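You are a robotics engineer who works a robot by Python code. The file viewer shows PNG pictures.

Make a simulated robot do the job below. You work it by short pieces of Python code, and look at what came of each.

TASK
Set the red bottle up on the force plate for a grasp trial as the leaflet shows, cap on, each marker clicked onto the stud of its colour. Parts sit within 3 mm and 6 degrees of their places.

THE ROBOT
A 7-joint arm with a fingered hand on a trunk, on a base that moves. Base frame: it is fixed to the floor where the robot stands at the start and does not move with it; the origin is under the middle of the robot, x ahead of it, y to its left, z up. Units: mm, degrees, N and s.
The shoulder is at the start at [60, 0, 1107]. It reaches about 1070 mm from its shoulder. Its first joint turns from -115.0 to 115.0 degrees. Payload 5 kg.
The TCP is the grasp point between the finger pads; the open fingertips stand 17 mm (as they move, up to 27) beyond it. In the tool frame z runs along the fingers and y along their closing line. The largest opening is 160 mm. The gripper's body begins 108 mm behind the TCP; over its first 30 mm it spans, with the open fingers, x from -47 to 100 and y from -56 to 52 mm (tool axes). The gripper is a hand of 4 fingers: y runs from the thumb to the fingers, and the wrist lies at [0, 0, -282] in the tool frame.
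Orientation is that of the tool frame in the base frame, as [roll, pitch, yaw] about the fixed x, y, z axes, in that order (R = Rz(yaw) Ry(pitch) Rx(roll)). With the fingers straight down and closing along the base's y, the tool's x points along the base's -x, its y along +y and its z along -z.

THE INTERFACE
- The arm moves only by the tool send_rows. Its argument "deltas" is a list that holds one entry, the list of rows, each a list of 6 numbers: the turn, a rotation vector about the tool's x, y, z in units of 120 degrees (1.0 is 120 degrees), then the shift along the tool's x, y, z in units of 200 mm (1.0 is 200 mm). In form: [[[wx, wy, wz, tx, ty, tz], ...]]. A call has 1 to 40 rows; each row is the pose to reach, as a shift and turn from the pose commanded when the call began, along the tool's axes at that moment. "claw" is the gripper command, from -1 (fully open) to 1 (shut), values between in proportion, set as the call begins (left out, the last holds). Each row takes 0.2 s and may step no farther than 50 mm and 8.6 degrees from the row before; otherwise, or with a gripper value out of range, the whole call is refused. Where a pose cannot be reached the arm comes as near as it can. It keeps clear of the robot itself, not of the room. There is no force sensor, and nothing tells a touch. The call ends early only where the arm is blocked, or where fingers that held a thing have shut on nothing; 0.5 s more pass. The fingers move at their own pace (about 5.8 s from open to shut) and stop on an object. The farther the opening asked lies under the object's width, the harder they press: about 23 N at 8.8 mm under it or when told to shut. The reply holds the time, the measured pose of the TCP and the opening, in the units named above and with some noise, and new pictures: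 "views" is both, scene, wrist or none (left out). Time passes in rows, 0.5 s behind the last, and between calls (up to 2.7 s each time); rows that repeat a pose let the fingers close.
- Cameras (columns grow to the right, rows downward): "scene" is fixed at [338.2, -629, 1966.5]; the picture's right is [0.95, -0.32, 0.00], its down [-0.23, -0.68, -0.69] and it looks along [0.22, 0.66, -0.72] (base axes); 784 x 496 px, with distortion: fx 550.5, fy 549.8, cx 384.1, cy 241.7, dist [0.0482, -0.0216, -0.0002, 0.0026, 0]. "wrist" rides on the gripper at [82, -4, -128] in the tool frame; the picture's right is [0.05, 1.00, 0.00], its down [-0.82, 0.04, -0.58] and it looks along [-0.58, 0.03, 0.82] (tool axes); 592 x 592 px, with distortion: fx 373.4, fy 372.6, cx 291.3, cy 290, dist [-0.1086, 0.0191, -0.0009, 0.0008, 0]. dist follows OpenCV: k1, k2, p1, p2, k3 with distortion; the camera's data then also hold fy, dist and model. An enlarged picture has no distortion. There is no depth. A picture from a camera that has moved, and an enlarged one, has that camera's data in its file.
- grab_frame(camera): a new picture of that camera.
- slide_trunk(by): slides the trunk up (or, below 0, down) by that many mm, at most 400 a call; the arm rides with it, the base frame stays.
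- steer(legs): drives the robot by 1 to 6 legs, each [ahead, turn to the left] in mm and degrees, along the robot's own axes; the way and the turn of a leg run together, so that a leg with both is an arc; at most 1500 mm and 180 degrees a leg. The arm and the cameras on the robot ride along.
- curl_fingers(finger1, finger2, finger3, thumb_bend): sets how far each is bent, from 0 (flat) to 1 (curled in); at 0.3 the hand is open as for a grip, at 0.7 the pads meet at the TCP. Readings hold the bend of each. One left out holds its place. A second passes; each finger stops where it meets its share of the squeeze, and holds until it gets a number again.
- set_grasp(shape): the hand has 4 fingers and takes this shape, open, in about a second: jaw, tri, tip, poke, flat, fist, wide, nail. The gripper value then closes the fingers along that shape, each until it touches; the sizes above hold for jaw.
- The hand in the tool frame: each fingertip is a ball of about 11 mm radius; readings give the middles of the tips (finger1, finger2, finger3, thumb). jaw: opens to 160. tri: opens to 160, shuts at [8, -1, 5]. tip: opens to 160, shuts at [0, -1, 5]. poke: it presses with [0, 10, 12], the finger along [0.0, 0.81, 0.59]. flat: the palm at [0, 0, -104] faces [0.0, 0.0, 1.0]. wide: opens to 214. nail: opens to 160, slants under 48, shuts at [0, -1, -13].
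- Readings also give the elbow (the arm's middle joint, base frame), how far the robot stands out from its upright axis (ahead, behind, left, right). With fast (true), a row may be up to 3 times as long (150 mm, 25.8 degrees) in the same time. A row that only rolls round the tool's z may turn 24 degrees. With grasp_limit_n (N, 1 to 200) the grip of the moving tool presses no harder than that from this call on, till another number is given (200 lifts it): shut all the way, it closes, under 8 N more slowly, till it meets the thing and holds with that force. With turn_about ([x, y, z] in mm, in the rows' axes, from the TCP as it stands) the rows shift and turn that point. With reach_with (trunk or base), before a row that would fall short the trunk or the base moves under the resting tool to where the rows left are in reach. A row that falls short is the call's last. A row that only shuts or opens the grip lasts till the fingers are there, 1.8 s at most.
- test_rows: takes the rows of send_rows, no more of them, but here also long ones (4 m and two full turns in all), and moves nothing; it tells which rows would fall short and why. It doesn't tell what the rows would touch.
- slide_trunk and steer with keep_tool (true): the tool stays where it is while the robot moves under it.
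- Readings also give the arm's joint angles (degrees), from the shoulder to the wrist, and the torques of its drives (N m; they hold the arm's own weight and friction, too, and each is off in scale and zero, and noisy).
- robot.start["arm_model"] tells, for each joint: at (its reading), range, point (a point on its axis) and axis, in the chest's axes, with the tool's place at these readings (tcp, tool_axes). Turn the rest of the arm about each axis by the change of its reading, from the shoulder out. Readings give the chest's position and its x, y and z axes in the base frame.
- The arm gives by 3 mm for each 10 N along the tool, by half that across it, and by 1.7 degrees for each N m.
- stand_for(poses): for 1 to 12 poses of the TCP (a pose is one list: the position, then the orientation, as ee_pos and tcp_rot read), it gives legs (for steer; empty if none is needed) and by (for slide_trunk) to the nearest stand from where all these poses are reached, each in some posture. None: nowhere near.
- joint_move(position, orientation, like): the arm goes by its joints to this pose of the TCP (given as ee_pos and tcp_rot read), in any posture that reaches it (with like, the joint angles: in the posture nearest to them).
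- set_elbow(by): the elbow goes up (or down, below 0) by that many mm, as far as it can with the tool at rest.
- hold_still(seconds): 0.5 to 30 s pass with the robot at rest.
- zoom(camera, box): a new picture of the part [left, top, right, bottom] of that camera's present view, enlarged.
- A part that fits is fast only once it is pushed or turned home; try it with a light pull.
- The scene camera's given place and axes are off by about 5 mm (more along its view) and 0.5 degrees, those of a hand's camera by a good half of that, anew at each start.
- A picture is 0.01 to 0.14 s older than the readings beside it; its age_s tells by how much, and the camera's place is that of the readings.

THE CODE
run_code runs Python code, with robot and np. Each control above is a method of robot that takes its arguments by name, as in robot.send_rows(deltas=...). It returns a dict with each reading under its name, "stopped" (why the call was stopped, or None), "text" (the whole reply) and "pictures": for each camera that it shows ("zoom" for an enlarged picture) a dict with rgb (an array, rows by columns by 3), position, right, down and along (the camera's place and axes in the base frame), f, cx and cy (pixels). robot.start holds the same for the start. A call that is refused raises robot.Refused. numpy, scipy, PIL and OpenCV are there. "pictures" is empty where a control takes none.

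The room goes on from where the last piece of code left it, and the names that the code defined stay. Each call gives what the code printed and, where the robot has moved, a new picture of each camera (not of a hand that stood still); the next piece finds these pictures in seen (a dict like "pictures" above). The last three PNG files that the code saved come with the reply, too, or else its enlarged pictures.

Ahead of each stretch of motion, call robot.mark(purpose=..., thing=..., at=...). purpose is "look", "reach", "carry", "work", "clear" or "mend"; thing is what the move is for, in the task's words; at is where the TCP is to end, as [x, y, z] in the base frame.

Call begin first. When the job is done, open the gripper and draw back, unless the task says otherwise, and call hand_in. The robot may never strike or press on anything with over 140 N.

Request:
begin()

```text
The code runs in /workdir/runs/start0.
time_s: 0.0
ee_pos: [430.4, 348.6, 1159.9]
tcp_rot: [179.9, 0.0, -180.0]
finger_gap: 160.1
shape: jaw
bend: [0.3, 0.3, 0.3, 0.3]
fingertips: [[29.6, 90.8, 7.6], [0.1, 90.1, 6.7], [-29.8, 89.8, 7.0], [-0.3, -92.4, 3.6]]
joint angles: [-16.1, 13.1, 32.4, 89.6, -35.7, 95.0, -69.5]
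joint torques: [-0.91, -20.43, 1.38, -13.22, 0.12, 0.26, -0.09]
elbow: [171.9, 54.6, 1477.2]
trunk travel left (down, up): [-716.0, 274.0]
robot x, y, heading: [-3.4, -1.0, -0.3]
stands out: [490.0, 302.0, 451.0, 345.0]
chest position: [0.7, -0.3, 1107.1]
chest axes: [[1.0, 0.0, 0.0], [0.0, 1.0, -0.0002], [0.0, 0.0002, 1.0]]
at 0 s; pictures: scene, wrist
```

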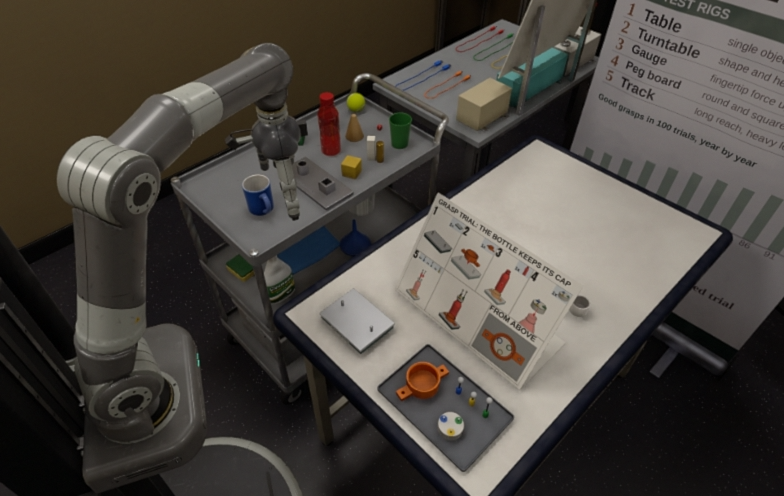

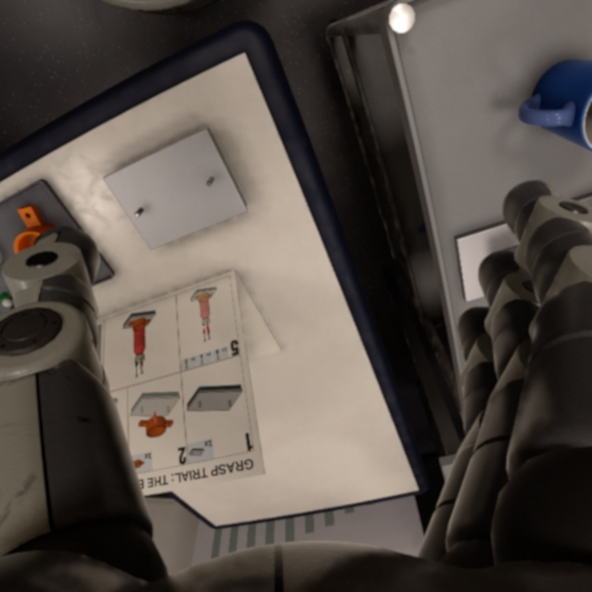

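```python
print(robot.start.keys())
print(robot.start['arm_model'])
from PIL import Image
def save(p,name):
    Image.fromarray(np.asarray(p['rgb']).astype('uint8')).save(name)
def zm(cam,box,name):
    r=robot.zoom(camera=cam,box=box)
    p=r['pictures']['zoom']
    save(p,name)
    return p
z1=zm('scene',[390,185,590,395],'z1.png')
z2=zm('scene',[310,275,530,480],'z2.png')
z3=zm('scene',[230,70,430,230],'z3.png')
print({k:v for k,v in z1.items() if k!='rgb'}, z1['rgb'].shape)
```

```text
dict_keys(['stopped', 'text', 'time_s', 'ee_pos', 'tcp_rot', 'finger_gap', 'shape', 'bend', 'fingertips', 'joint angles', 'joint torques', 'elbow', 'trunk travel left (down, up)', 'robot x, y, heading', 'stands out', 'chest position', 'chest axes', 'pictures', 'arm_model'])
{'at': [-16.12, 13.06, 32.38, 89.56, -35.68, 95.05, -69.53], 'range': [[-112.0, 112.0], [-18.0, 155.0], [-147.0, 147.0], [2.0, 147.0], [-164.0, 164.0], [-164.0, 164.0], [-172.0, 172.0]], 'point': [[60.0, -0.2, -99.9], [60.0, -0.2, 0.1], [85.2, 7.1, 113.1], [169.3, 53.4, 369.4], [258.6, 149.2, 384.9], [430.6, 347.9, 336.0], [430.6, 348.0, 266.0]], 'axis': [[0.0, 0.0002, -1.0], [-0.2776, 0.9607, 0.0001], [0.217, 0.0626, 0.9742], [-0.7356, 0.6665, 0.1211], [0.6433, 0.7433, -0.1832], [-0.3027, 0.8119, -0.4992], [0.0002, 0.0012, -1.0]], 'slides': [False, False, False, False, False, False, False], 'tcp': [430.7, 348.2, 54.3], 'tool_axes': [[-1.0, 0.0, -0.0002], [0.0, 1.0, 0.0012], [0.0002, 0.0012, -1.0]]}
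{'position': array([ 338.2, -629. , 1966.5]), 'right': array([ 0.9481, -0.3179,  0.    ]), 'down': array([-0.2289, -0.6825, -0.6941]), 'along': array([ 0.2207,  0.6581, -0.7199]), 'f': 1315.8, 'cx': 141.3, 'cy': 135.5, 'age_s': 0.08} (501, 784, 3)
at 0 s; pictures: z1.png, z2.png, z3.png
```

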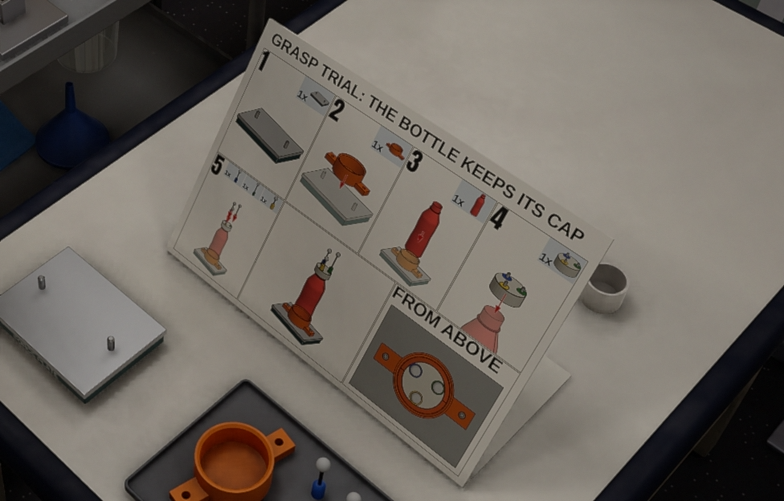

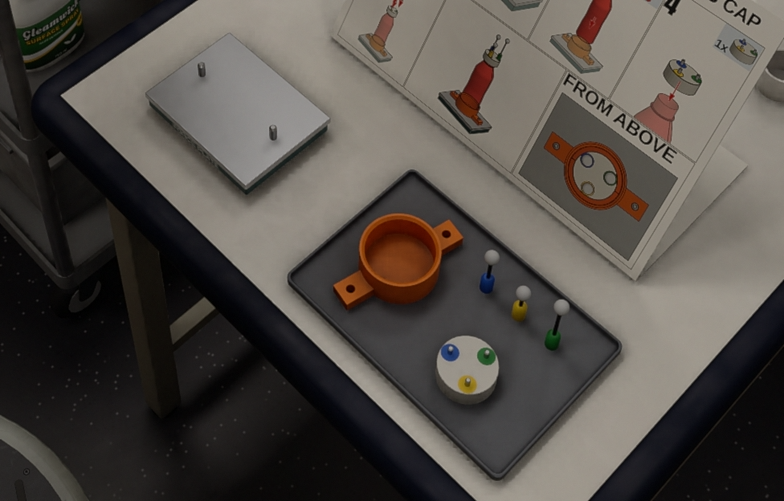

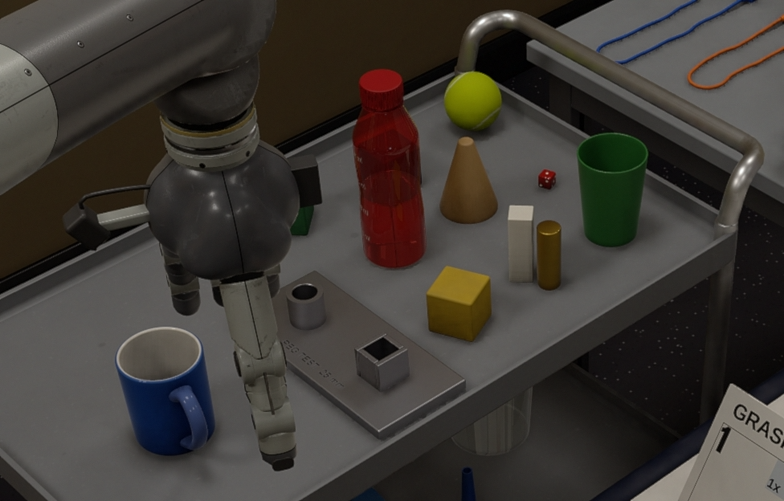

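```python
z4=zm('scene',[460,300,560,385],'z1.png')
z5=zm('scene',[390,240,480,340],'z2.png')
z6=zm('scene',[480,240,580,330],'z3.png')
print({k:v for k,v in z4.items() if k!='rgb'}, z4['rgb'].shape)
```

```text
{'position': array([ 338.2, -629. , 1966.5]), 'right': array([ 0.9481, -0.3179,  0.    ]), 'down': array([-0.2289, -0.6825, -0.6941]), 'along': array([ 0.2207,  0.6581, -0.7199]), 'f': 3252.9, 'cx': -346.6, 'cy': -342.9, 'age_s': 0.08} (501, 784, 3)
at 0 s; pictures: z1.png, z2.png, z3.png
```

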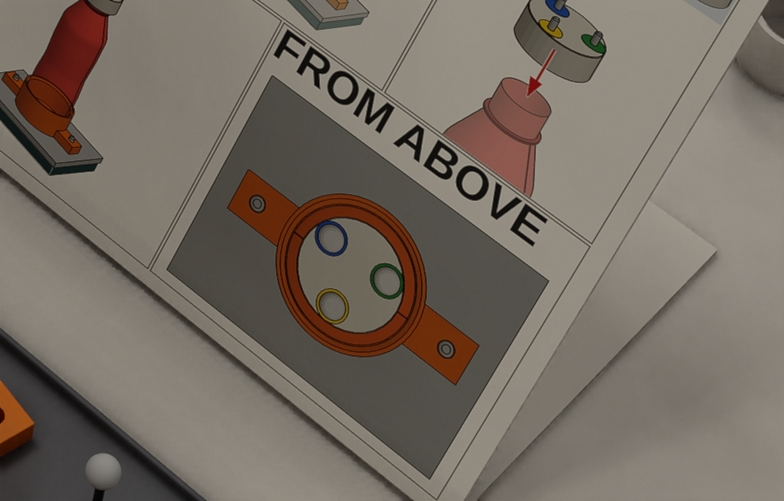

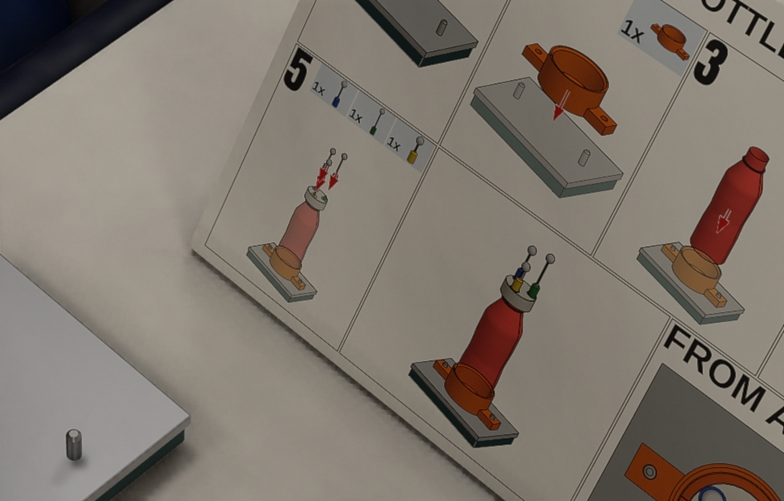

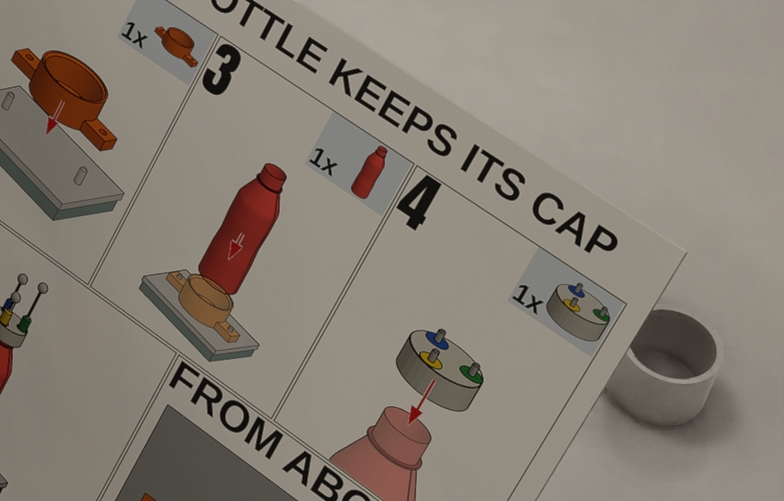

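```python
za=zm('scene',[310,280,400,360],'z1.png')
zb=zm('scene',[385,345,475,415],'z2.png')
zc=zm('scene',[425,368,515,448],'z3.png')
for z in (za,zb,zc): print({k:v for k,v in z.items() if k!='rgb'}, z['rgb'].shape)
```

```text
{'position': array([ 338.2, -629. , 1966.5]), 'right': array([ 0.9481, -0.3179,  0.    ]), 'down': array([-0.2289, -0.6825, -0.6941]), 'along': array([ 0.2207,  0.6581, -0.7199]), 'f': 3454.7, 'cx': 574.5, 'cy': -240.8, 'age_s': 0.08} (501, 784, 3)
{'position': array([ 338.2, -629. , 1966.5]), 'right': array([ 0.9481, -0.3179,  0.    ]), 'down': array([-0.2289, -0.6825, -0.6941]), 'along': array([ 0.2207,  0.6581, -0.7199]), 'f': 3958.1, 'cx': 63.8, 'cy': -740.9, 'age_s': 0.08} (501, 784, 3)
{'position': array([ 338.2, -629. , 1966.5]), 'right': array([ 0.9481, -0.3179,  0.    ]), 'down': array([-0.2289, -0.6825, -0.6941]), 'along': array([ 0.2207,  0.6581, -0.7199]), 'f': 3472.4, 'cx': -145.3, 'cy': -792.9, 'age_s': 0.08} (501, 784, 3)
at 0 s; pictures: z1.png, z2.png, z3.png
```

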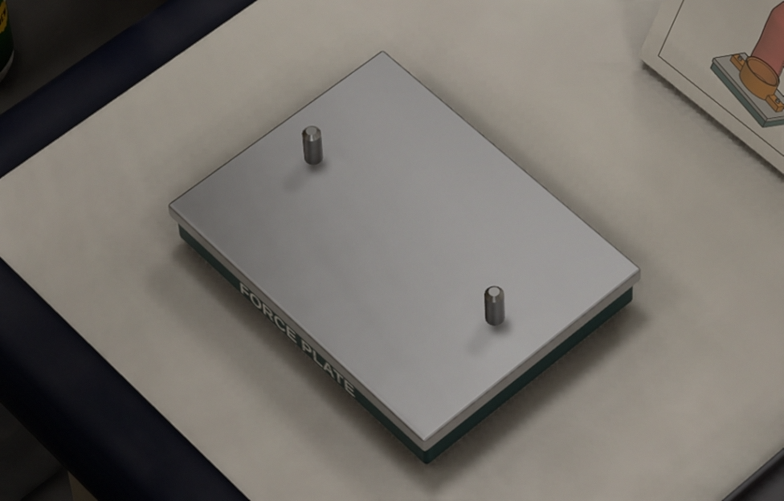

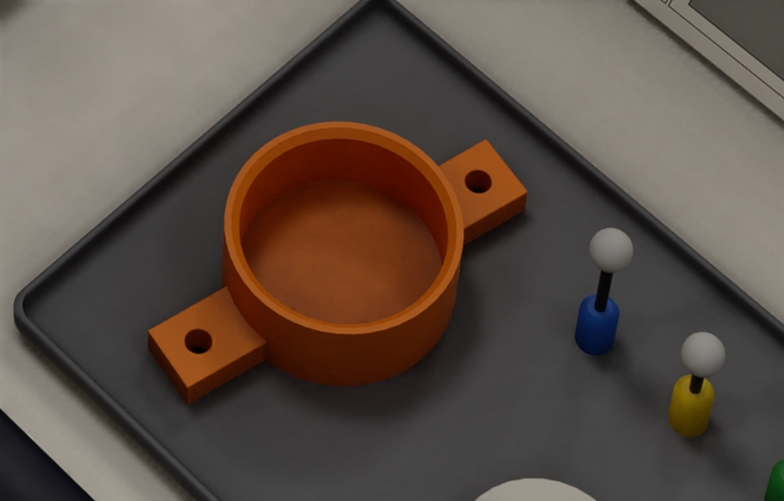

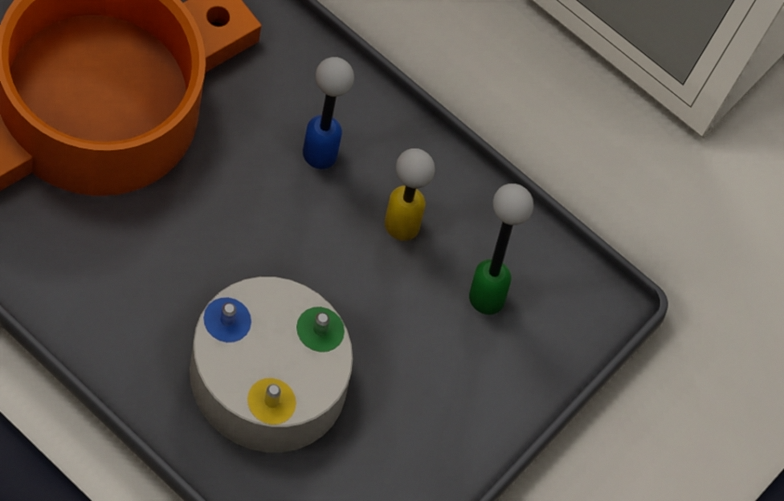

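```python
import cv2
from scipy.spatial.transform import Rotation as Rot
w0=robot.grab_frame(camera='wrist')['pictures']['wrist']
s0=robot.grab_frame(camera='scene')['pictures']['scene']
print({k:v for k,v in w0.items() if k!='rgb'})
print({k:v for k,v in s0.items() if k!='rgb'})
wa=zm('wrist',[90,110,260,280],'z1.png')
wb=zm('wrist',[0,160,130,320],'z2.png')
wc=zm('wrist',[90,260,300,500],'z3.png')
for z in (wa,wb,wc): print({k:v for k,v in z.items() if k!='rgb'}, z['rgb'].shape)
```

```text
{'position': array([ 349.5,  344.3, 1289.9]), 'right': array([-5.130e-02,  9.987e-01,  3.000e-04]), 'down': array([0.8157, 0.0417, 0.5769]), 'along': array([ 0.5761,  0.0298, -0.8168]), 'f': 373.4, 'cx': 291.3, 'cy': 290.0, 'fy': 372.6, 'dist': array([-0.1086,  0.0191, -0.0009,  0.0008,  0.    ]), 'model': 'radial', 'age_s': 0.082}
{'position': array([ 338.2, -629. , 1966.5]), 'right': array([ 0.9481, -0.3179,  0.    ]), 'down': array([-0.2289, -0.6825, -0.6941]), 'along': array([ 0.2207,  0.6581, -0.7199]), 'f': 550.5, 'cx': 384.1, 'cy': 241.7, 'fy': 549.8, 'dist': array([ 0.0482, -0.0216, -0.0002,  0.0026,  0.    ]), 'model': 'radial', 'age_s': 0.08}
{'position': array([ 349.5,  344.3, 1289.9]), 'right': array([-5.130e-02,  9.987e-01,  3.000e-04]), 'down': array([0.8157, 0.0417, 0.5769]), 'along': array([ 0.5761,  0.0298, -0.8168]), 'f': 1211.8, 'cx': 693.5, 'cy': 622.4, 'age_s': 0.082} (592, 592, 3)
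{'position': array([ 349.5,  344.3, 1289.9]), 'right': array([-5.130e-02,  9.987e-01,  3.000e-04]), 'down': array([0.8157, 0.0417, 0.5769]), 'along': array([ 0.5761,  0.0298, -0.8168]), 'f': 1271.6, 'cx': 1116.7, 'cy': 481.1, 'age_s': 0.082} (592, 592, 3)
{'position': array([ 349.5,  344.3, 1289.9]), 'right': array([-5.130e-02,  9.987e-01,  3.000e-04]), 'down': array([0.8157, 0.0417, 0.5769]), 'along': array([ 0.5761,  0.0298, -0.8168]), 'f': 859.0, 'cx': 534.7, 'cy': 71.2, 'age_s': 0.082} (592, 592, 3)
at 0 s; pictures: z1.png, z2.png, z3.png
```

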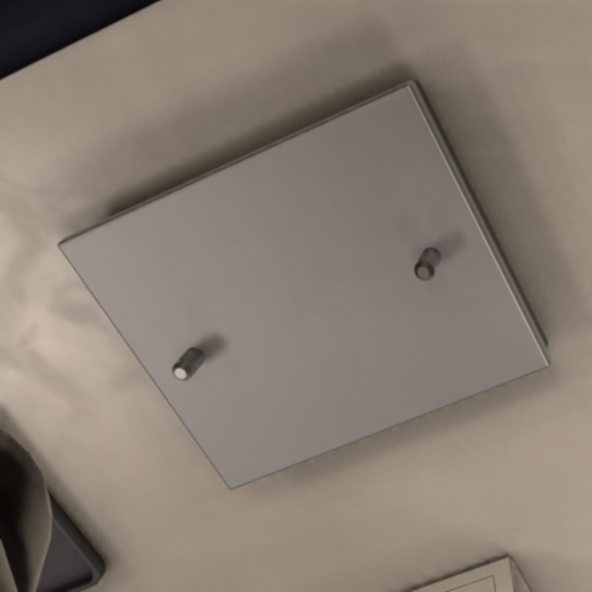

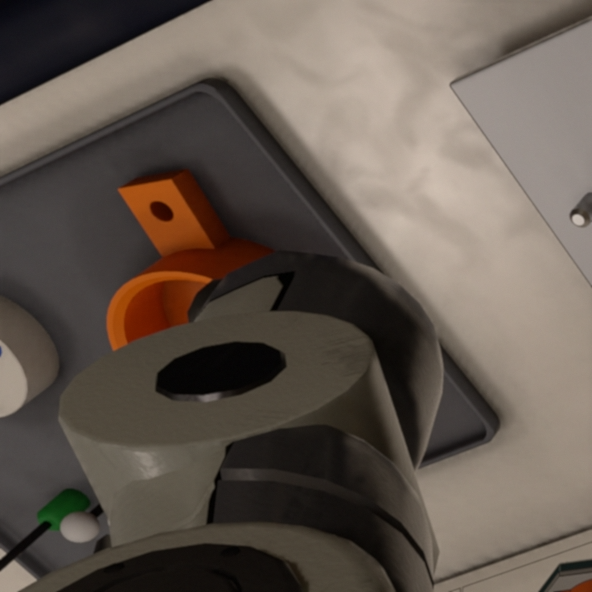

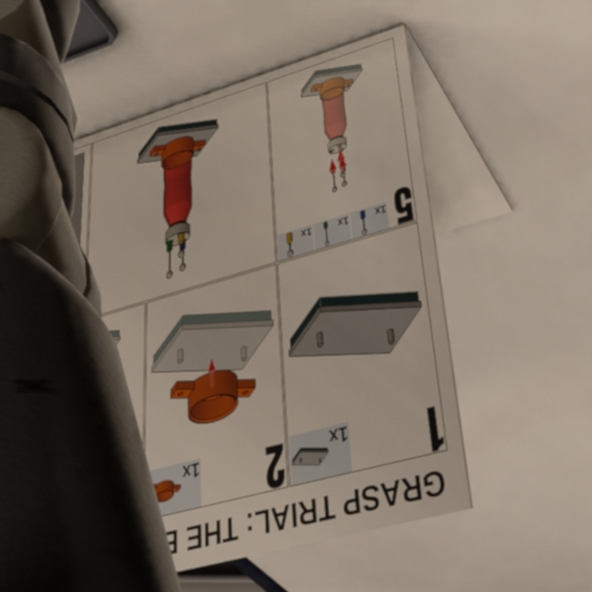

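```python
def ray(p,u,v):
    f=p['f']; fy=p.get('fy',f)
    if 'dist' in p:
        K=np.array([[f,0,p['cx']],[0,fy,p['cy']],[0,0,1.]])
        xy=cv2.undistortPointsIter(np.array([[[u,v]]],float),K,np.array(p['dist'],float),None,None,(3,100,1e-9))[0,0]
    else: xy=np.array([(u-p['cx'])/f,(v-p['cy'])/fy])
    d=xy[0]*np.array(p['right'])+xy[1]*np.array(p['down'])+np.array(p['along'])
    return np.array(p['position'],float),d/np.linalg.norm(d)
def proj(p,X):
    X=np.atleast_2d(np.array(X,float))-np.array(p['position'])
    c=np.stack([X@np.array(p['right']),X@np.array(p['down']),X@np.array(p['along'])],1)
    f=p['f']; fy=p.get('fy',f)
    K=np.array([[f,0,p['cx']],[0,fy,p['cy']],[0,0,1.]])
    o,_=cv2.projectPoints(c,np.zeros(3),np.zeros(3),K,np.array(p.get('dist',np.zeros(5)),float))
    return o[:,0]
def onz(p,u,v,z):
    o,d=ray(p,u,v); return o+d*(z-o[2])/d[2]
def tri(*obs):
    A=np.zeros((3,3));b=np.zeros(3);rs=[]
    for p,u,v in obs:
        o,d=ray(p,u,v);M=np.eye(3)-np.outer(d,d);A+=M;b+=M@o;rs.append((o,d))
    X=np.linalg.solve(A,b)
    return X,[round(float(np.linalg.norm(np.cross(X-o,d))),2) for o,d in rs]
np.set_printoptions(precision=2,suppress=True)
pairs={'c_left':((169,205),(412,82)),'c_far':((383,51),(549,364)),'c_right':((640,269),(230,489)),'c_near':((425,441),(59,244)),'pinL':((311.5,131),(424,271)),'pinR':((494,291.5),(180.5,373))}
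for k,(a,b) in pairs.items():
    print(k,tri((za,*a),(wa,*b)))
print('hole',tri((zb,198.5,341),(wb,162,211)))
print('tablecorner',tri((s0,288,314),(w0,246,53)))
print('tablecorner2',tri((s0,538,147),(w0,417,491)))
```

```text
c_left (array([452.18, 244.17, 802.44]), [0.89, 0.89])
c_far (array([560.35, 293.58, 804.44]), [0.03, 0.03])
c_right (array([627.13, 148.54, 806.82]), [0.03, 0.03])
c_near (array([519.56,  98.48, 805.58]), [0.87, 0.87])
pinL (array([516.32, 247.3 , 822.74]), [0.21, 0.21])
pinR (array([563.51, 144.67, 824.72]), [0.24, 0.24])
hole (array([581.76, -37.44, 797.86]), [1.05, 1.05])
tablecorner (array([371.02, 290.24, 771.38]), [4.34, 4.34])
tablecorner2 (array([1382.29,  747.32,  780.27]), [14.22, 14.22])
at 0 s; pictures: none, as the robot has not moved
```

```python
src=np.float32([(272,75),(549,282),(430,479),(166,269)])
# aspect from camera geometry
def rect_from_quad(p,src):
    d=[ray(p,*s)[1] for s in src]
    # parallelogram: l0 d0 - l1 d1 + l2 d2 - l3 d3=0
    M=np.stack([d[0],-d[1],d[2],-d[3]],1)
    l=np.linalg.svd(M)[2][-1]; l=l/l[0]*1400
    return [l[i]*d[i] for i in range(4)]
P=rect_from_quad(z4,src)
a=P[1]-P[0];b=P[3]-P[0]
print(np.linalg.norm(a),np.linalg.norm(b),np.degrees(np.arccos(a@b/np.linalg.norm(a)/np.linalg.norm(b))),a,b)
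W=900;H=int(W*np.linalg.norm(b)/np.linalg.norm(a))
Hm=cv2.getPerspectiveTransform(src,np.float32([(0,0),(W,0),(W,H),(0,H)]))
im=cv2.warpPerspective(np.asarray(z4['rgb']).astype('uint8'),Hm,(W,H),flags=cv2.INTER_CUBIC)
im=np.clip(im*1.8,0,255).astype('uint8')
Image.fromarray(im).save('z1.png')
z7=zm('scene',[435,285,475,335],'z2.png')
z8=zm('scene',[515,290,555,335],'z3.png')
```

```text
138.91478247163406 104.23547208459027 88.38060895097429 [  62.96 -123.63   -7.01] [-48.01 -22.67 -89.7 ]
at 0 s; pictures: z1.png, z2.png, z3.png
```

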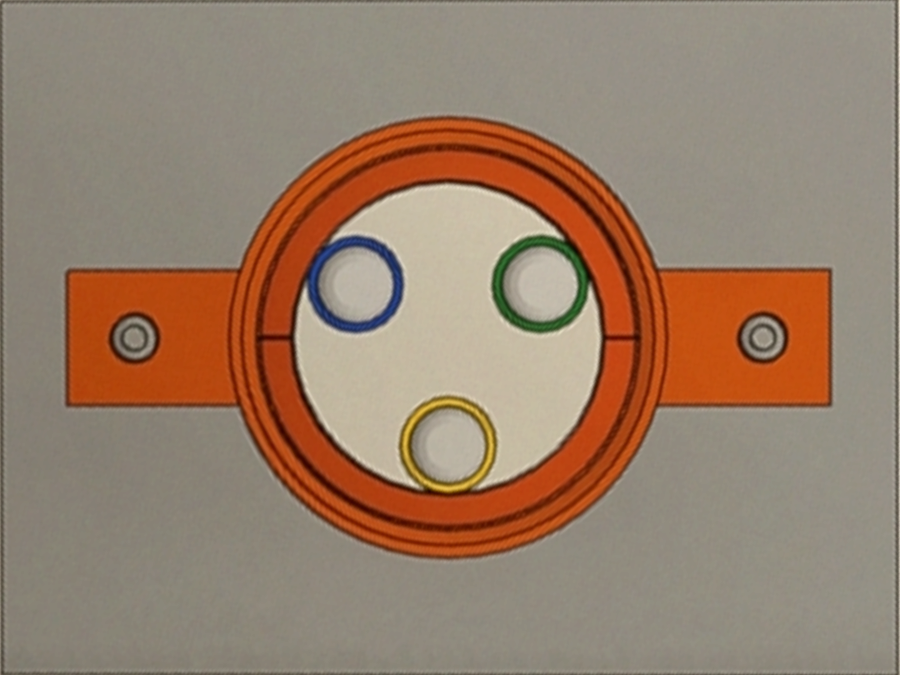

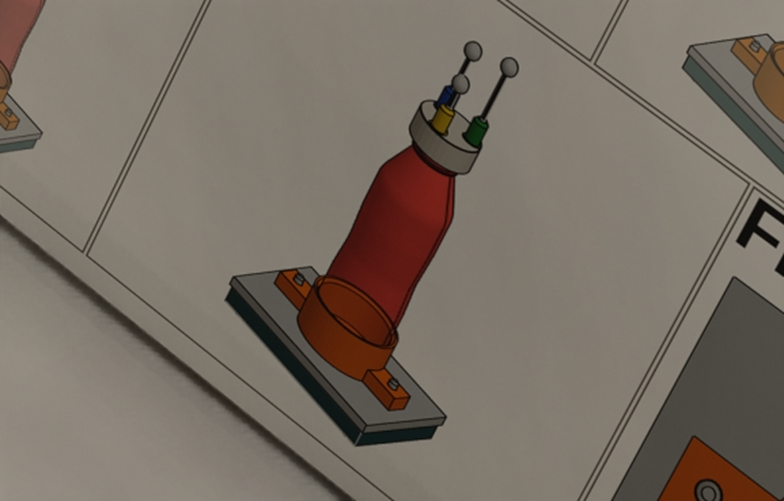

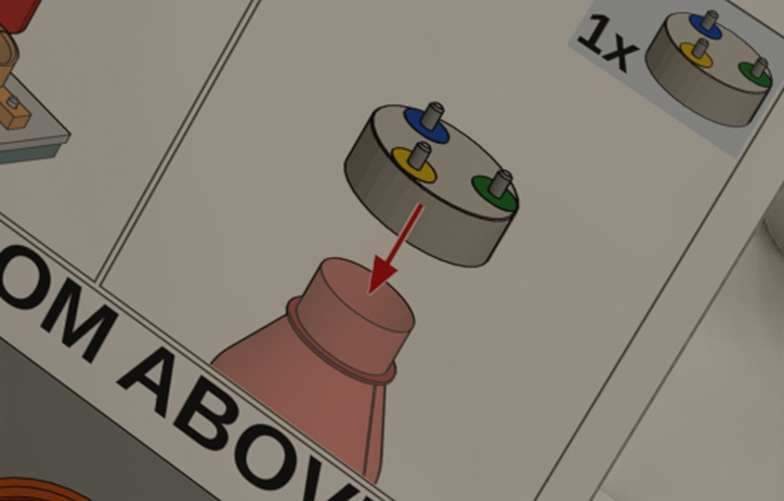

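```python
zd=zm('scene',[290,85,370,165],'z1.png')
im=np.clip(np.asarray(zd['rgb']).astype(float)*2.0,0,255).astype('uint8')[:,250:550]
Image.fromarray(im).resize((600,1002),Image.BICUBIC).save('z2.png')
wd=zm('wrist',[380,0,592,330],'z3.png')
for z in (zd,wd): print({k:v for k,v in z.items() if k!='rgb'}, z['rgb'].shape)
```

```text
{'position': array([ 338.2, -629. , 1966.5]), 'right': array([ 0.95, -0.32,  0.  ]), 'down': array([-0.23, -0.68, -0.69]), 'along': array([ 0.22,  0.66, -0.72]), 'f': 3465.3, 'cx': 732.3, 'cy': 984.0, 'age_s': 0.08} (501, 784, 3)
{'position': array([ 349.5,  344.3, 1289.9]), 'right': array([-0.05,  1.  ,  0.  ]), 'down': array([0.82, 0.04, 0.58]), 'along': array([ 0.58,  0.03, -0.82]), 'f': 590.7, 'cx': 36.4, 'cy': 523.2, 'age_s': 0.082} (592, 592, 3)
at 0 s; pictures: z1.png, z2.png, z3.png
```

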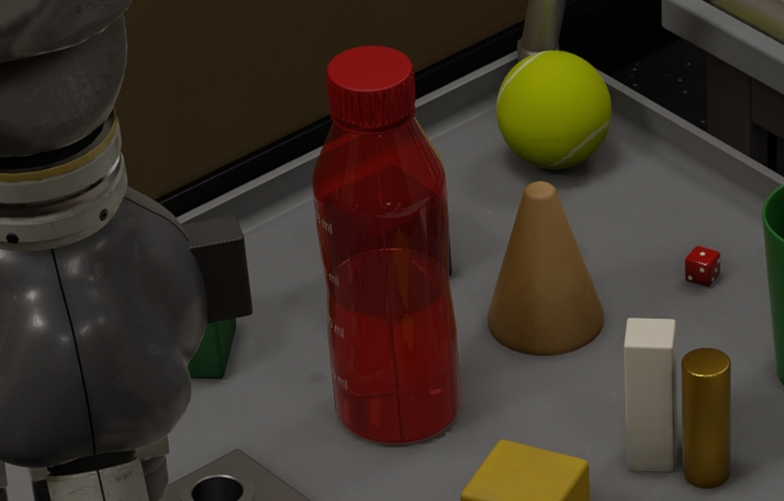

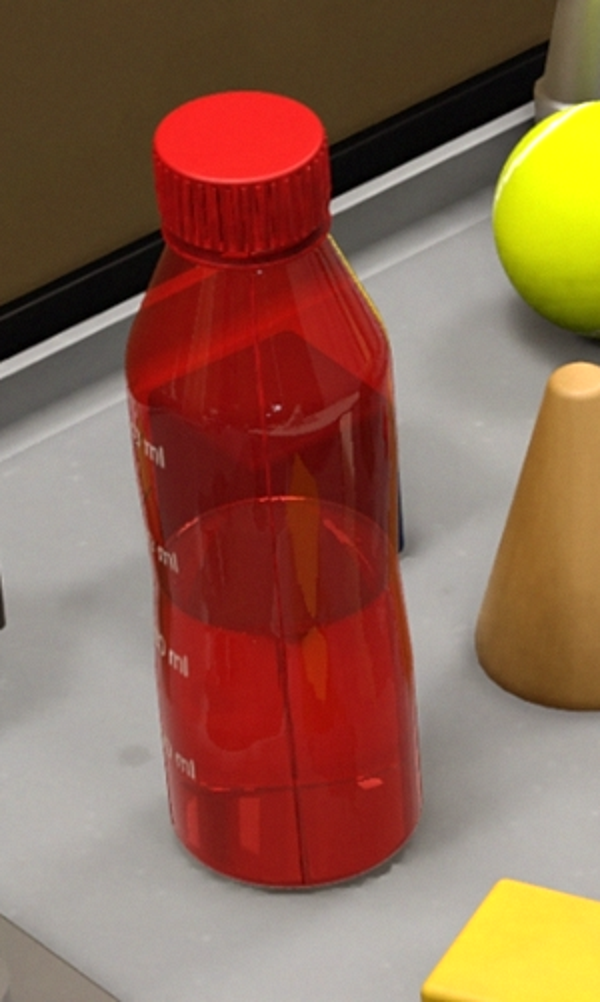

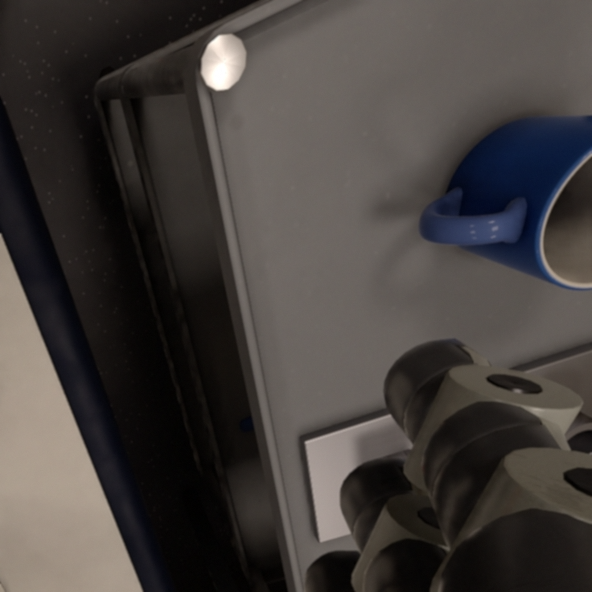

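```python
print(tri((z3,380,430),(wd,304,439)))
print(tri((z3,464,381),(wd,319,541)))
print('cartpost',tri((s0,257,254),(w0,401,17)))
for z in (820,830,840,850,860,870):
    print(z,onz(zd,397,402,z))
# tray things
for nm,p,u,v,z in [('hole1',zb,198.5,341,798),('hole2',zb,478,181.5,798),('ringtop',zb,344,227.5,825),('blue',zc,321,153,786),('yel',zc,404,224,786),('green',zc,489,298,786),('crown',zc,273,351,806)]:
    print(nm,onz(p,u,v,z))
for nm,u,v in [('ll',167,250),('lr',465,487)]:
    print(nm,onz(z1,u,v,782))
print('leaflet top left',tri((z1,269,18),(wc,473,507)))
print('leaflet low left',tri((z1,167,250),(wc,404,24)))
```

```text
(array([559.77, 573.55, 857.68]), [0.34, 0.34])
(array([655.83, 614.84, 861.65]), [2.28, 2.28])
cartpost (array([328.09, 448.86, 860.58]), [5.39, 5.39])
820 [656.32 897.87 820.  ]
830 [653.55 884.55 830.  ]
840 [650.77 871.23 840.  ]
850 [648.   857.91 850.  ]
860 [645.22 844.6  860.  ]
870 [642.45 831.28 870.  ]
hole1 [582.78 -37.15 798.  ]
hole2 [691.5  -11.68 798.  ]
ringtop [635.61 -27.78 825.  ]
blue [709.2  -71.21 786.  ]
yel [ 726.49 -107.35  786.  ]
green [ 743.43 -143.67  786.  ]
crown [ 655.69 -145.78  806.  ]
ll [671.1  270.42 782.  ]
lr [ 852.12 -108.83  782.  ]
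leaflet top left (array([ 804.59,  333.87, 1048.16]), [1.73, 1.73])
leaflet low left (array([671.14, 269.88, 783.02]), [0.34, 0.34])
at 0 s; pictures: none, as the robot has not moved
```

```python
np.set_printoptions(precision=4,suppress=True)
print({k:v for k,v in robot.start['pictures']['wrist'].items() if k!='rgb'})
r=robot.grab_frame(camera='wrist'); print(r.keys(), r['text'])
print({k:v for k,v in r['pictures']['wrist'].items() if k!='rgb'})
np.set_printoptions(precision=2,suppress=True)
print('leg',onz(s0,326,442,0),'wheel',onz(s0,293,398,0))
for z in (0,200,300,400): print(z,[onz(s0,u,v,z) for u,v in [(205,440),(250,445),(285,468),(300,492)]])
print('mug',onz(z3,172,422,845), 'cone',onz(zd,546,317,845),'yellowcube',onz(z3,459,310,845),'green',onz(zd,205,360,845),'blue corner',onz(zd,451,275,845))
B=onz(zd,397,402,845)
for h in (180,190,200,210,220): print(h,proj(zd,B+[0,0,h]))
ze=zm('scene',[0,280,400,496],'z1.png')
zf=zm('scene',[230,110,340,230],'z2.png')
Image.fromarray(np.clip(np.asarray(ze['rgb'])*2.5,0,255).astype('uint8')).save('z1.png')
Image.fromarray(np.clip(np.asarray(zf['rgb'])*2.0,0,255).astype('uint8')).save('z2.png')
```

```text
{'position': array([ 349.5,  344.3, 1289.9]), 'right': array([-0.0513,  0.9987,  0.0003]), 'down': array([0.8157, 0.0417, 0.5769]), 'along': array([ 0.5761,  0.0298, -0.8168]), 'f': 373.4, 'cx': 291.3, 'cy': 290.0, 'fy': 372.6, 'dist': array([-0.1086,  0.0191, -0.0009,  0.0008,  0.    ]), 'model': 'radial', 'age_s': 0.082}
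dict_keys(['stopped', 'text', 'taken', 'pictures']) taken
{'position': array([ 349.5,  344.3, 1289.9]), 'right': array([-0.0513,  0.9987,  0.0003]), 'down': array([0.8157, 0.0417, 0.5769]), 'along': array([ 0.5761,  0.0298, -0.8168]), 'f': 373.4, 'cx': 291.3, 'cy': 290.0, 'fy': 372.6, 'dist': array([-0.1086,  0.0191, -0.0009,  0.0008,  0.    ]), 'model': 'radial', 'age_s': 0.082}
leg [415.   270.55   0.  ] wheel [336.78 481.03   0.  ]
0 [array([ -2.41, 420.39,   0.  ]), array([150.28, 348.51,   0.  ]), array([254.56, 225.91,   0.  ]), array([287.32, 129.33,   0.  ])]
200 [array([ 32.23, 313.67, 200.  ]), array([169.4 , 249.09, 200.  ]), array([263.07, 138.97, 200.  ]), array([292.5,  52.2, 200. ])]
300 [array([ 49.55, 260.3 , 300.  ]), array([178.95, 199.38, 300.  ]), array([267.32,  95.49, 300.  ]), array([295.08,  13.64, 300.  ])]
400 [array([ 66.87, 206.94, 400.  ]), array([188.51, 149.68, 400.  ]), array([271.57,  52.02, 400.  ]), array([297.67, -24.92, 400.  ])]
mug [375.69 662.31 845.  ] cone [747.14 913.82 845.  ] yellowcube [685.31 739.34 845.  ] green [559.99 934.49 845.  ] blue corner [708.04 969.25 845.  ]
180 [[372.08 108.15]]
190 [[370.57  90.53]]
200 [[369.05  72.75]]
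210 [[367.52  54.82]]
220 [[365.98  36.75]]
at 0 s; pictures: z1.png, z2.png
```

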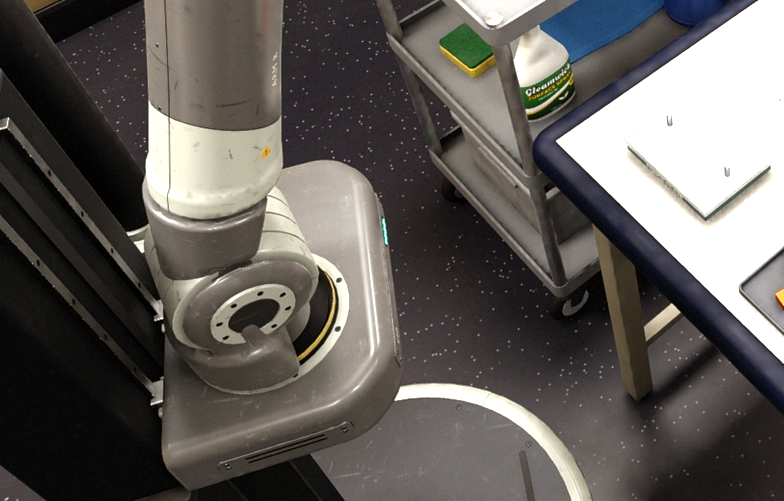

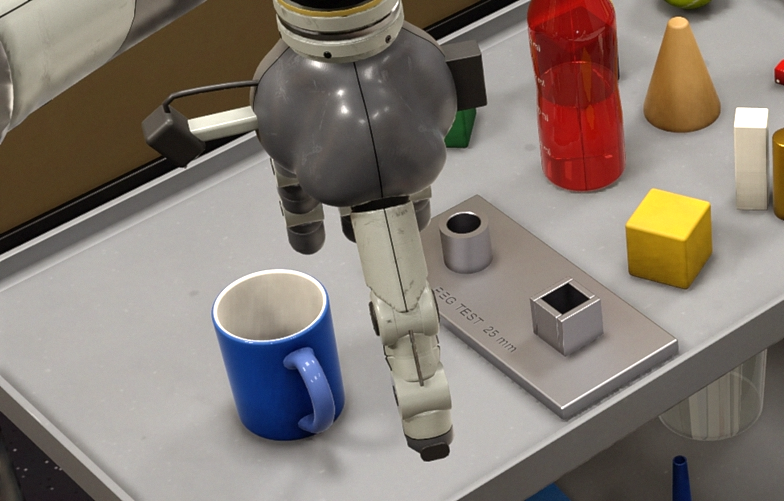

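```python
from scipy.spatial.transform import Slerp
from scipy.interpolate import CubicSpline
def Rrpy(r): return Rot.from_euler('xyz',r,degrees=True).as_matrix()
def rpy(R): return Rot.from_matrix(R).as_euler('xyz',degrees=True)
def Rdown(az):
    a=np.radians(az); x=np.array([np.cos(a),np.sin(a),0]); z=np.array([0,0,-1.]); return np.stack([x,np.cross(z,x),z],1)
CMD={'p':np.array([431.0,348.4,1161.0]),'R':Rrpy([179.95,0,180])}
LOG=[]
def to_rows(poses):
    rows=[]
    for p,R in poses:
        w=Rot.from_matrix(CMD['R'].T@R).as_rotvec(degrees=True)/120
        t=CMD['R'].T@(np.array(p)-CMD['p'])/200
        rows.append([float(x) for x in (*w,*t)])
    return rows
def plan(wps,v=35.,w=7.,blend=40.,ramp=2.0):
    # polyline with rounded corners, eased at both ends
    P=[CMD['p']]+[np.array(p,float) for p,R in wps]; Rs=[CMD['R']]+[R for p,R in wps]
    seg=[max(np.linalg.norm(P[i+1]-P[i])/v,np.degrees(Rot.from_matrix(Rs[i].T@Rs[i+1]).magnitude())/w,1e-6) for i in range(len(P)-1)]
    S=np.concatenate([[0],np.cumsum(seg)]); sl=Slerp(S,Rot.from_matrix(Rs)); P=np.array(P)
    lin=lambda s:np.array([np.interp(s,S,P[:,k]) for k in range(3)])
    def pos(s):
        for i in range(1,len(S)-1):
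            b=min(blend/v,seg[i-1]/2,seg[i]/2)
            if abs(s-S[i])<b:
                t=(s-S[i]+b)/(2*b); return (1-t)**2*lin(S[i]-b)+2*t*(1-t)*P[i]+t*t*lin(S[i]+b)
        return lin(s)
    n=1
    while True:
        k=np.arange(n)+.5; sp=np.minimum(1,np.minimum(k+.3,n-k+.3)/ramp) if ramp>0 else np.ones(n)
        if sp.sum()>=S[-1]: break
        n+=1
    ss=np.clip(np.cumsum(sp)/sp.sum()*S[-1],0,S[-1])
    return [(pos(s),sl(s).as_matrix()) for s in ss]
def rep(r):
    e=np.array(r['ee_pos'])-CMD['p']; er=Rot.from_matrix(Rrpy(r['tcp_rot'])@CMD['R'].T).as_rotvec(degrees=True)
    LOG.append((CMD['p'].copy(),CMD['R'].copy(),{k:v for k,v in r.items() if k!='pictures'}))
    print('t',r['time_s'],'stopped',r['stopped'],'ee',r['ee_pos'],r['tcp_rot'],'err',e,er,'gap',r['finger_gap'])
    print('   tips',r['fingertips'],'q',r['joint angles'],'tq',r['joint torques'])
def send(poses,gap=None,**kw):
    if gap is not None: kw['claw']=float(np.clip(1-gap/80.,-1,1))
    r=robot.send_rows(deltas=[to_rows(poses)],**kw)
    CMD['p']=np.array(poses[-1][0],float); CMD['R']=poses[-1][1]
    rep(r)
    if r['stopped']: print(r['text'])
    return r
def go(wps,gap=None,v=35.,w=7.,blend=40.,ramp=2.0,**kw):
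    return send(plan(wps,v,w,blend,ramp),gap,**kw)
def test(wps,**kw):
    ps=plan(wps,**kw); r=robot.test_rows(deltas=[to_rows(ps)]); print(len(ps),r['text']); return r
wp=[([636,-25,915],Rdown(193.2))]
test(wp)
robot.mark(purpose='reach',thing='orange holder',at=[636,-25,915])
r=go(wp,gap=118)
print(r['text'])
```

```text
16 every row is in reach
fingertips at the last pose, as now bent (base frame): [[586.0, 56.0, 908.0], [615.0, 63.0, 908.0], [644.0, 70.0, 908.0], [657.0, -114.0, 911.0]]
t 3.7 stopped None ee [635.4, -25.2, 914.9] [180.0, 0.2, -166.8] err [-0.6 -0.2 -0.1] [ 0.05 -0.19  0.  ] gap 116.6
   tips [[30.4, 69.0, 7.1], [0.5, 68.3, 7.1], [-30.1, 68.5, 6.9], [0.4, -72.1, 3.8]] q [16.0, 34.0, 17.9, 95.7, -28.9, 61.0, -112.9] tq [-1.33, -29.67, 2.24, -10.77, 0.2, 0.26, -0.05]
time_s: 3.7
ee_pos: [635.4, -25.2, 914.9]
tcp_rot: [180.0, 0.2, -166.8]
finger_gap: 116.6
shape: jaw
bend: [0.41, 0.41, 0.41, 0.41]
fingertips: [[30.4, 69.0, 7.1], [0.5, 68.3, 7.1], [-30.1, 68.5, 6.9], [0.4, -72.1, 3.8]]
joint angles: [16.0, 34.0, 17.9, 95.7, -28.9, 61.0, -112.9]
joint torques: [-1.33, -29.67, 2.24, -10.77, 0.2, 0.26, -0.05]
elbow: [301.8, -56.5, 1408.4]
joints allow a turn about the tool's z of: [360.0, -70.0]
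trunk travel left (down, up): [-716.0, 274.0]
robot x, y, heading: [-3.4, -1.0, -0.3]
stands out: [691.0, 302.0, 345.0, 345.0]
chest position: [0.7, -0.5, 1107.1]
chest axes: [[1.0, 0.0, 0.0], [0.0, 1.0, 0.0], [0.0, 0.0, 1.0]]
at 4 s; pictures: scene, wrist
```

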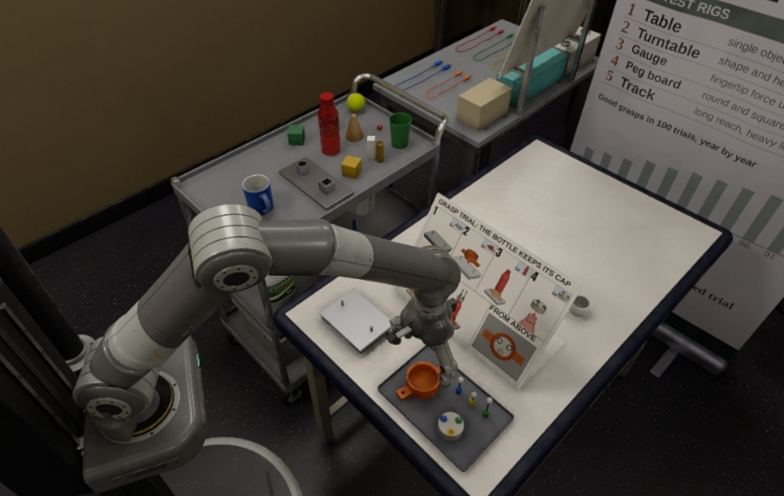

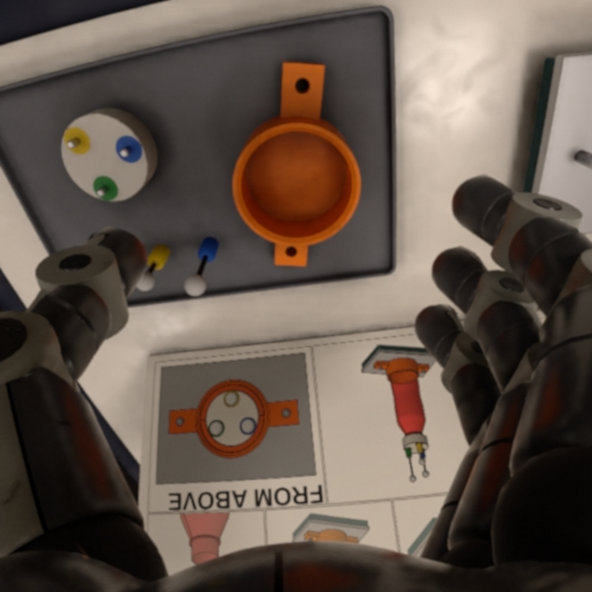

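```python
w1=seen['wrist']; s1=seen['scene']
w1a=zm('wrist',[185,50,410,275],'z1.png')
w1b=zm('wrist',[45,100,245,300],'z2.png')
w1c=zm('wrist',[442,40,592,250],'z3.png')
print(w1['position'],w1a['position'],CMD['p']+CMD['R']@[82,-4,-128])
```

```text
[ 556.5  -49.  1042.5] [ 556.5  -49.  1042.5] [ 557.08  -47.62 1043.  ]
at 4 s; pictures: z1.png, z2.png, z3.png
```

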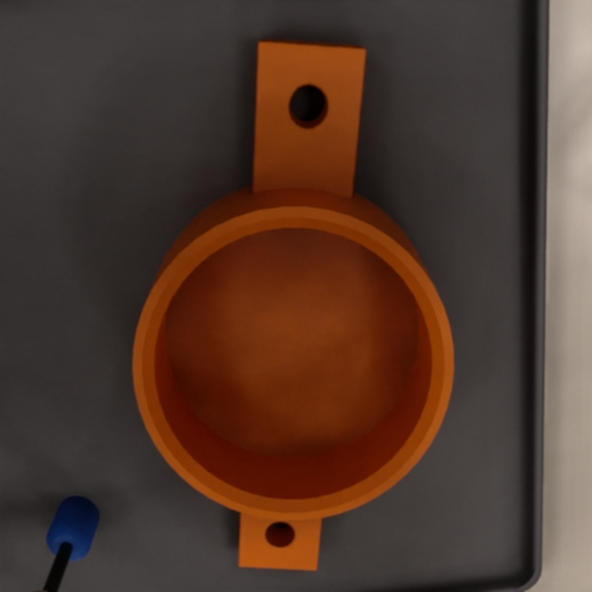

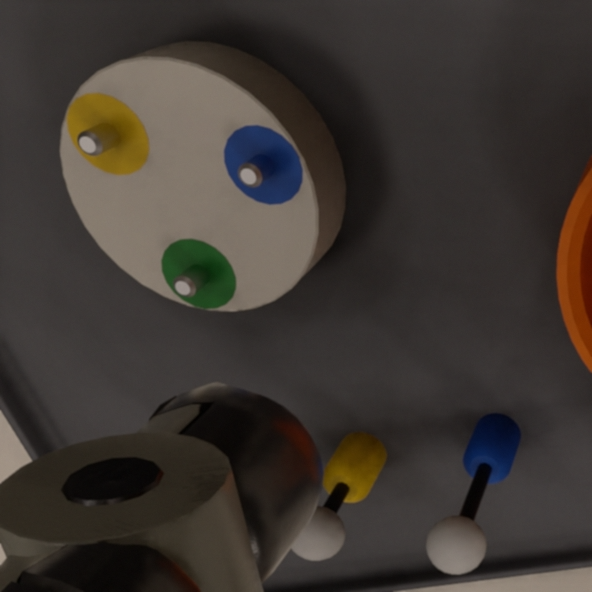

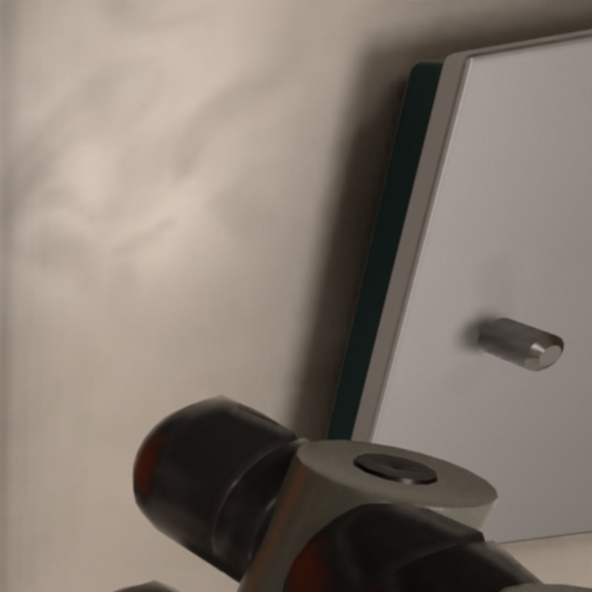

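```python
from scipy.optimize import least_squares
OBS=[]
def ob(name,p,u,v): OBS.append((name,p,u,v))
for k,(a,b) in pairs.items(): ob(k,za,*a); ob(k,wa,*b)
OBS=[o for o in OBS if not(o[0]=='c_left' and o[1] is wa)]; ob('c_left',wa,411,84)
ob('h1',zb,198.5,341);ob('h1',wb,162,211);ob('h1',w1a,308.5,106)
ob('h2',zb,478,181.5);ob('h2',w1a,280,534.5)
ob('e1',zb,149,332);ob('e1',w1a,366,48);ob('e1',wb,174,177)
ob('e2',zb,188,388);ob('e2',w1a,258,42);ob('e2',wb,118,189)
ob('e3',zb,487,140);ob('e3',w1a,317.5,570.5)
ob('e4',zb,527.5,191);ob('e4',w1a,239,566.5)
ob('sY',zc,273.5,390);ob('sY',w1b,88,144.5)
ob('sB',zc,229,309);ob('sB',w1b,248,176)
ob('sG',zc,322.5,318);ob('sG',w1b,182.5,287.5)
ob('bB',zc,335,76.5);ob('bB',w1b,456.5,545)
ob('bY',zc,415.5,168);ob('bY',w1b,316,533);ob('bY',wb,80,527)
ob('pinR',w1c,550,355);ob('c_near',w1c,468,57)
ob('lfT',z1,269,18);ob('lfT',wc,473,507);ob('lfB',z1,167,250);ob('lfB',wc,404,24)
ob('peg1',z3,380,430);ob('peg1',wd,304,439)
SAMEZ=[['c_left','c_far','c_right','c_near'],['pinL','pinR'],['h1','h2','e1','e2','e3','e4'],['sY','sB','sG']]
def is_scene(p): return p['position'][2]>1900
def Cm(p): 
    M=np.stack([p['right'],p['down'],p['along']],1).astype(float); U,_,V=np.linalg.svd(M); return U@V
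def key(p): return tuple(np.round(p['position'],1))+tuple(np.round(p['along'],4))
CAL={'s':np.zeros(6),'w':np.zeros(6),'k':{}}
def pose_of(p,cal):
    C=Cm(p); o=np.array(p['position'],float)
    d=cal['s'] if is_scene(p) else cal['w']+cal['k'].get(key(p),0)
    return o+C@d[:3], C@Rot.from_rotvec(d[3:],degrees=True).as_matrix()
def fix(p):
    o,C=pose_of(p,CAL); q=dict(p); q.update(position=o,right=C[:,0],down=C[:,1],along=C[:,2]); return q
def ba(verbose=True):
    global CAL,PT
    names=sorted({o[0] for o in OBS}); keys=sorted({key(o[1]) for o in OBS if not is_scene(o[1])})
    X0=np.array([tri(*[(p,u,v) for n,p,u,v in OBS if n==nm])[0] for nm in names])
    pre=[]
    for n,p,u,v in OBS:
        o,d=ray(p,u,v); c=np.linalg.solve(np.stack([p['right'],p['down'],p['along']],1),d); pre.append((names.index(n),p,c[:2]/c[2],p['f']))
    def unpack(x):
        cal={'s':x[:6],'w':x[6:12],'k':{k:x[12+6*i:18+6*i] for i,k in enumerate(keys)}}
        return cal,x[12+6*len(keys):].reshape(-1,3)
    def res(x):
        cal,X=unpack(x); r=[]; cache={}
        for i,p,xy,f in pre:
            k=key(p)
            if k not in cache: cache[k]=pose_of(p,cal)
            o,C=cache[k]; c=C.T@(X[i]-o); r+=list((c[:2]/c[2]-xy)*f/0.9)
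        r+=list(cal['s']/[5,5,8,.5,.5,.5])+list(cal['w']/[2.5,2.5,4,.3,.3,.3])
        for k in keys: r+=list(cal['k'][k]/[.4,.4,.4,.08,.08,.08])
        for g in SAMEZ:
            z=np.array([X[names.index(n),2] for n in g]); r+=list((z-z.mean())/0.15)
        return np.array(r)
    s=least_squares(res,np.concatenate([np.zeros(12+6*len(keys)),X0.ravel()]),loss='soft_l1',f_scale=2)
    CAL,X=unpack(s.x); PT=dict(zip(names,X)); sd=np.sqrt(np.diag(np.linalg.inv(s.jac.T@s.jac)))
    print('cost',s.cost,'scene',CAL['s'],sd[:6],'\nwrist',CAL['w'],sd[6:12])
    if verbose:
        for k in keys: print('  ',CAL['k'][k])
        for i,n in enumerate(names): print(n,PT[n],sd[12+6*len(keys)+3*i:][:3],[np.round(np.linalg.norm(s.fun[2*j:2*j+2])*.9,1).item() for j,o in enumerate(OBS) if o[0]==n])
ba()
print(np.linalg.norm(PT['h1']-PT['h2']),np.linalg.norm(PT['pinL']-PT['pinR']),np.linalg.norm(PT['c_left']-PT['c_near']),np.linalg.norm(PT['c_right']-PT['c_near']))
```

```text
cost 15.513512284630915 scene [-1.07 -4.54 -1.95 -0.12 -0.03  0.25] [3.9  3.96 4.48 0.16 0.18 0.15] 
wrist [-0.43  0.11  3.09  0.23  0.01 -0.08] [2.3  2.37 3.72 0.18 0.11 0.16]
   [-0.1   0.11 -0.09 -0.01  0.01 -0.03]
   [ 0.09 -0.11  0.12  0.02 -0.    0.03]
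bB [706.29 -70.11 842.34] [2.91 2.38 3.51] [0.1, 0.1]
bY [ 723.02 -106.37  828.46] [2.91 2.42 3.53] [0.3, 0.3, 0.2]
c_far [557.93 293.73 807.56] [3.19 2.31 3.44] [0.2, 0.1]
c_left [450.6  244.31 807.52] [3.16 2.42 3.43] [0.9, 0.6]
c_near [517.57 100.08 807.55] [3.03 2.41 3.43] [0.4, 0.3, 0.3]
c_right [625.04 149.94 807.59] [3.05 2.31 3.43] [0.6, 0.7]
e1 [565.68 -26.49 797.73] [2.98 2.45 3.5 ] [1.5, 0.2, 2.3]
e2 [571.27 -49.82 797.88] [2.97 2.46 3.5 ] [0.4, 0.1, 0.4]
e3 [698.27   4.05 797.82] [3.03 2.38 3.51] [1.2, 1.0]
e4 [703.5  -19.01 797.87] [3.01 2.38 3.51] [0.6, 0.6]
h1 [580.   -35.42 797.91] [2.97 2.45 3.5 ] [0.8, 0.7, 0.2]
h2 [689.25 -10.2  797.86] [3.01 2.38 3.51] [0.5, 0.4]
lfB [668.48 270.33 784.68] [3.31 2.29 3.82] [0.1, 0.0]
lfT [ 803.6   334.96 1046.88] [3.01 2.2  3.56] [0.0, 0.0]
peg1 [556.53 568.91 863.33] [3.77 2.88 4.86] [2.2, 1.8]
pinL [514.15 247.88 826.27] [3.1  2.34 3.42] [0.4, 0.3]
pinR [561.6  146.16 826.3 ] [2.98 2.35 3.41] [0.6, 0.4, 0.2]
sB [ 641.78 -129.18  816.22] [2.92 2.48 3.48] [0.3, 0.2]
sG [ 671.55 -143.03  816.24] [2.93 2.48 3.48] [0.2, 0.1]
sY [ 644.62 -161.78  816.22] [2.92 2.52 3.48] [0.1, 0.0]
112.12097262423093 112.23784923300245 159.0218083115408 118.47146592828634
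at 4 s; pictures: none, as the robot has not moved
```

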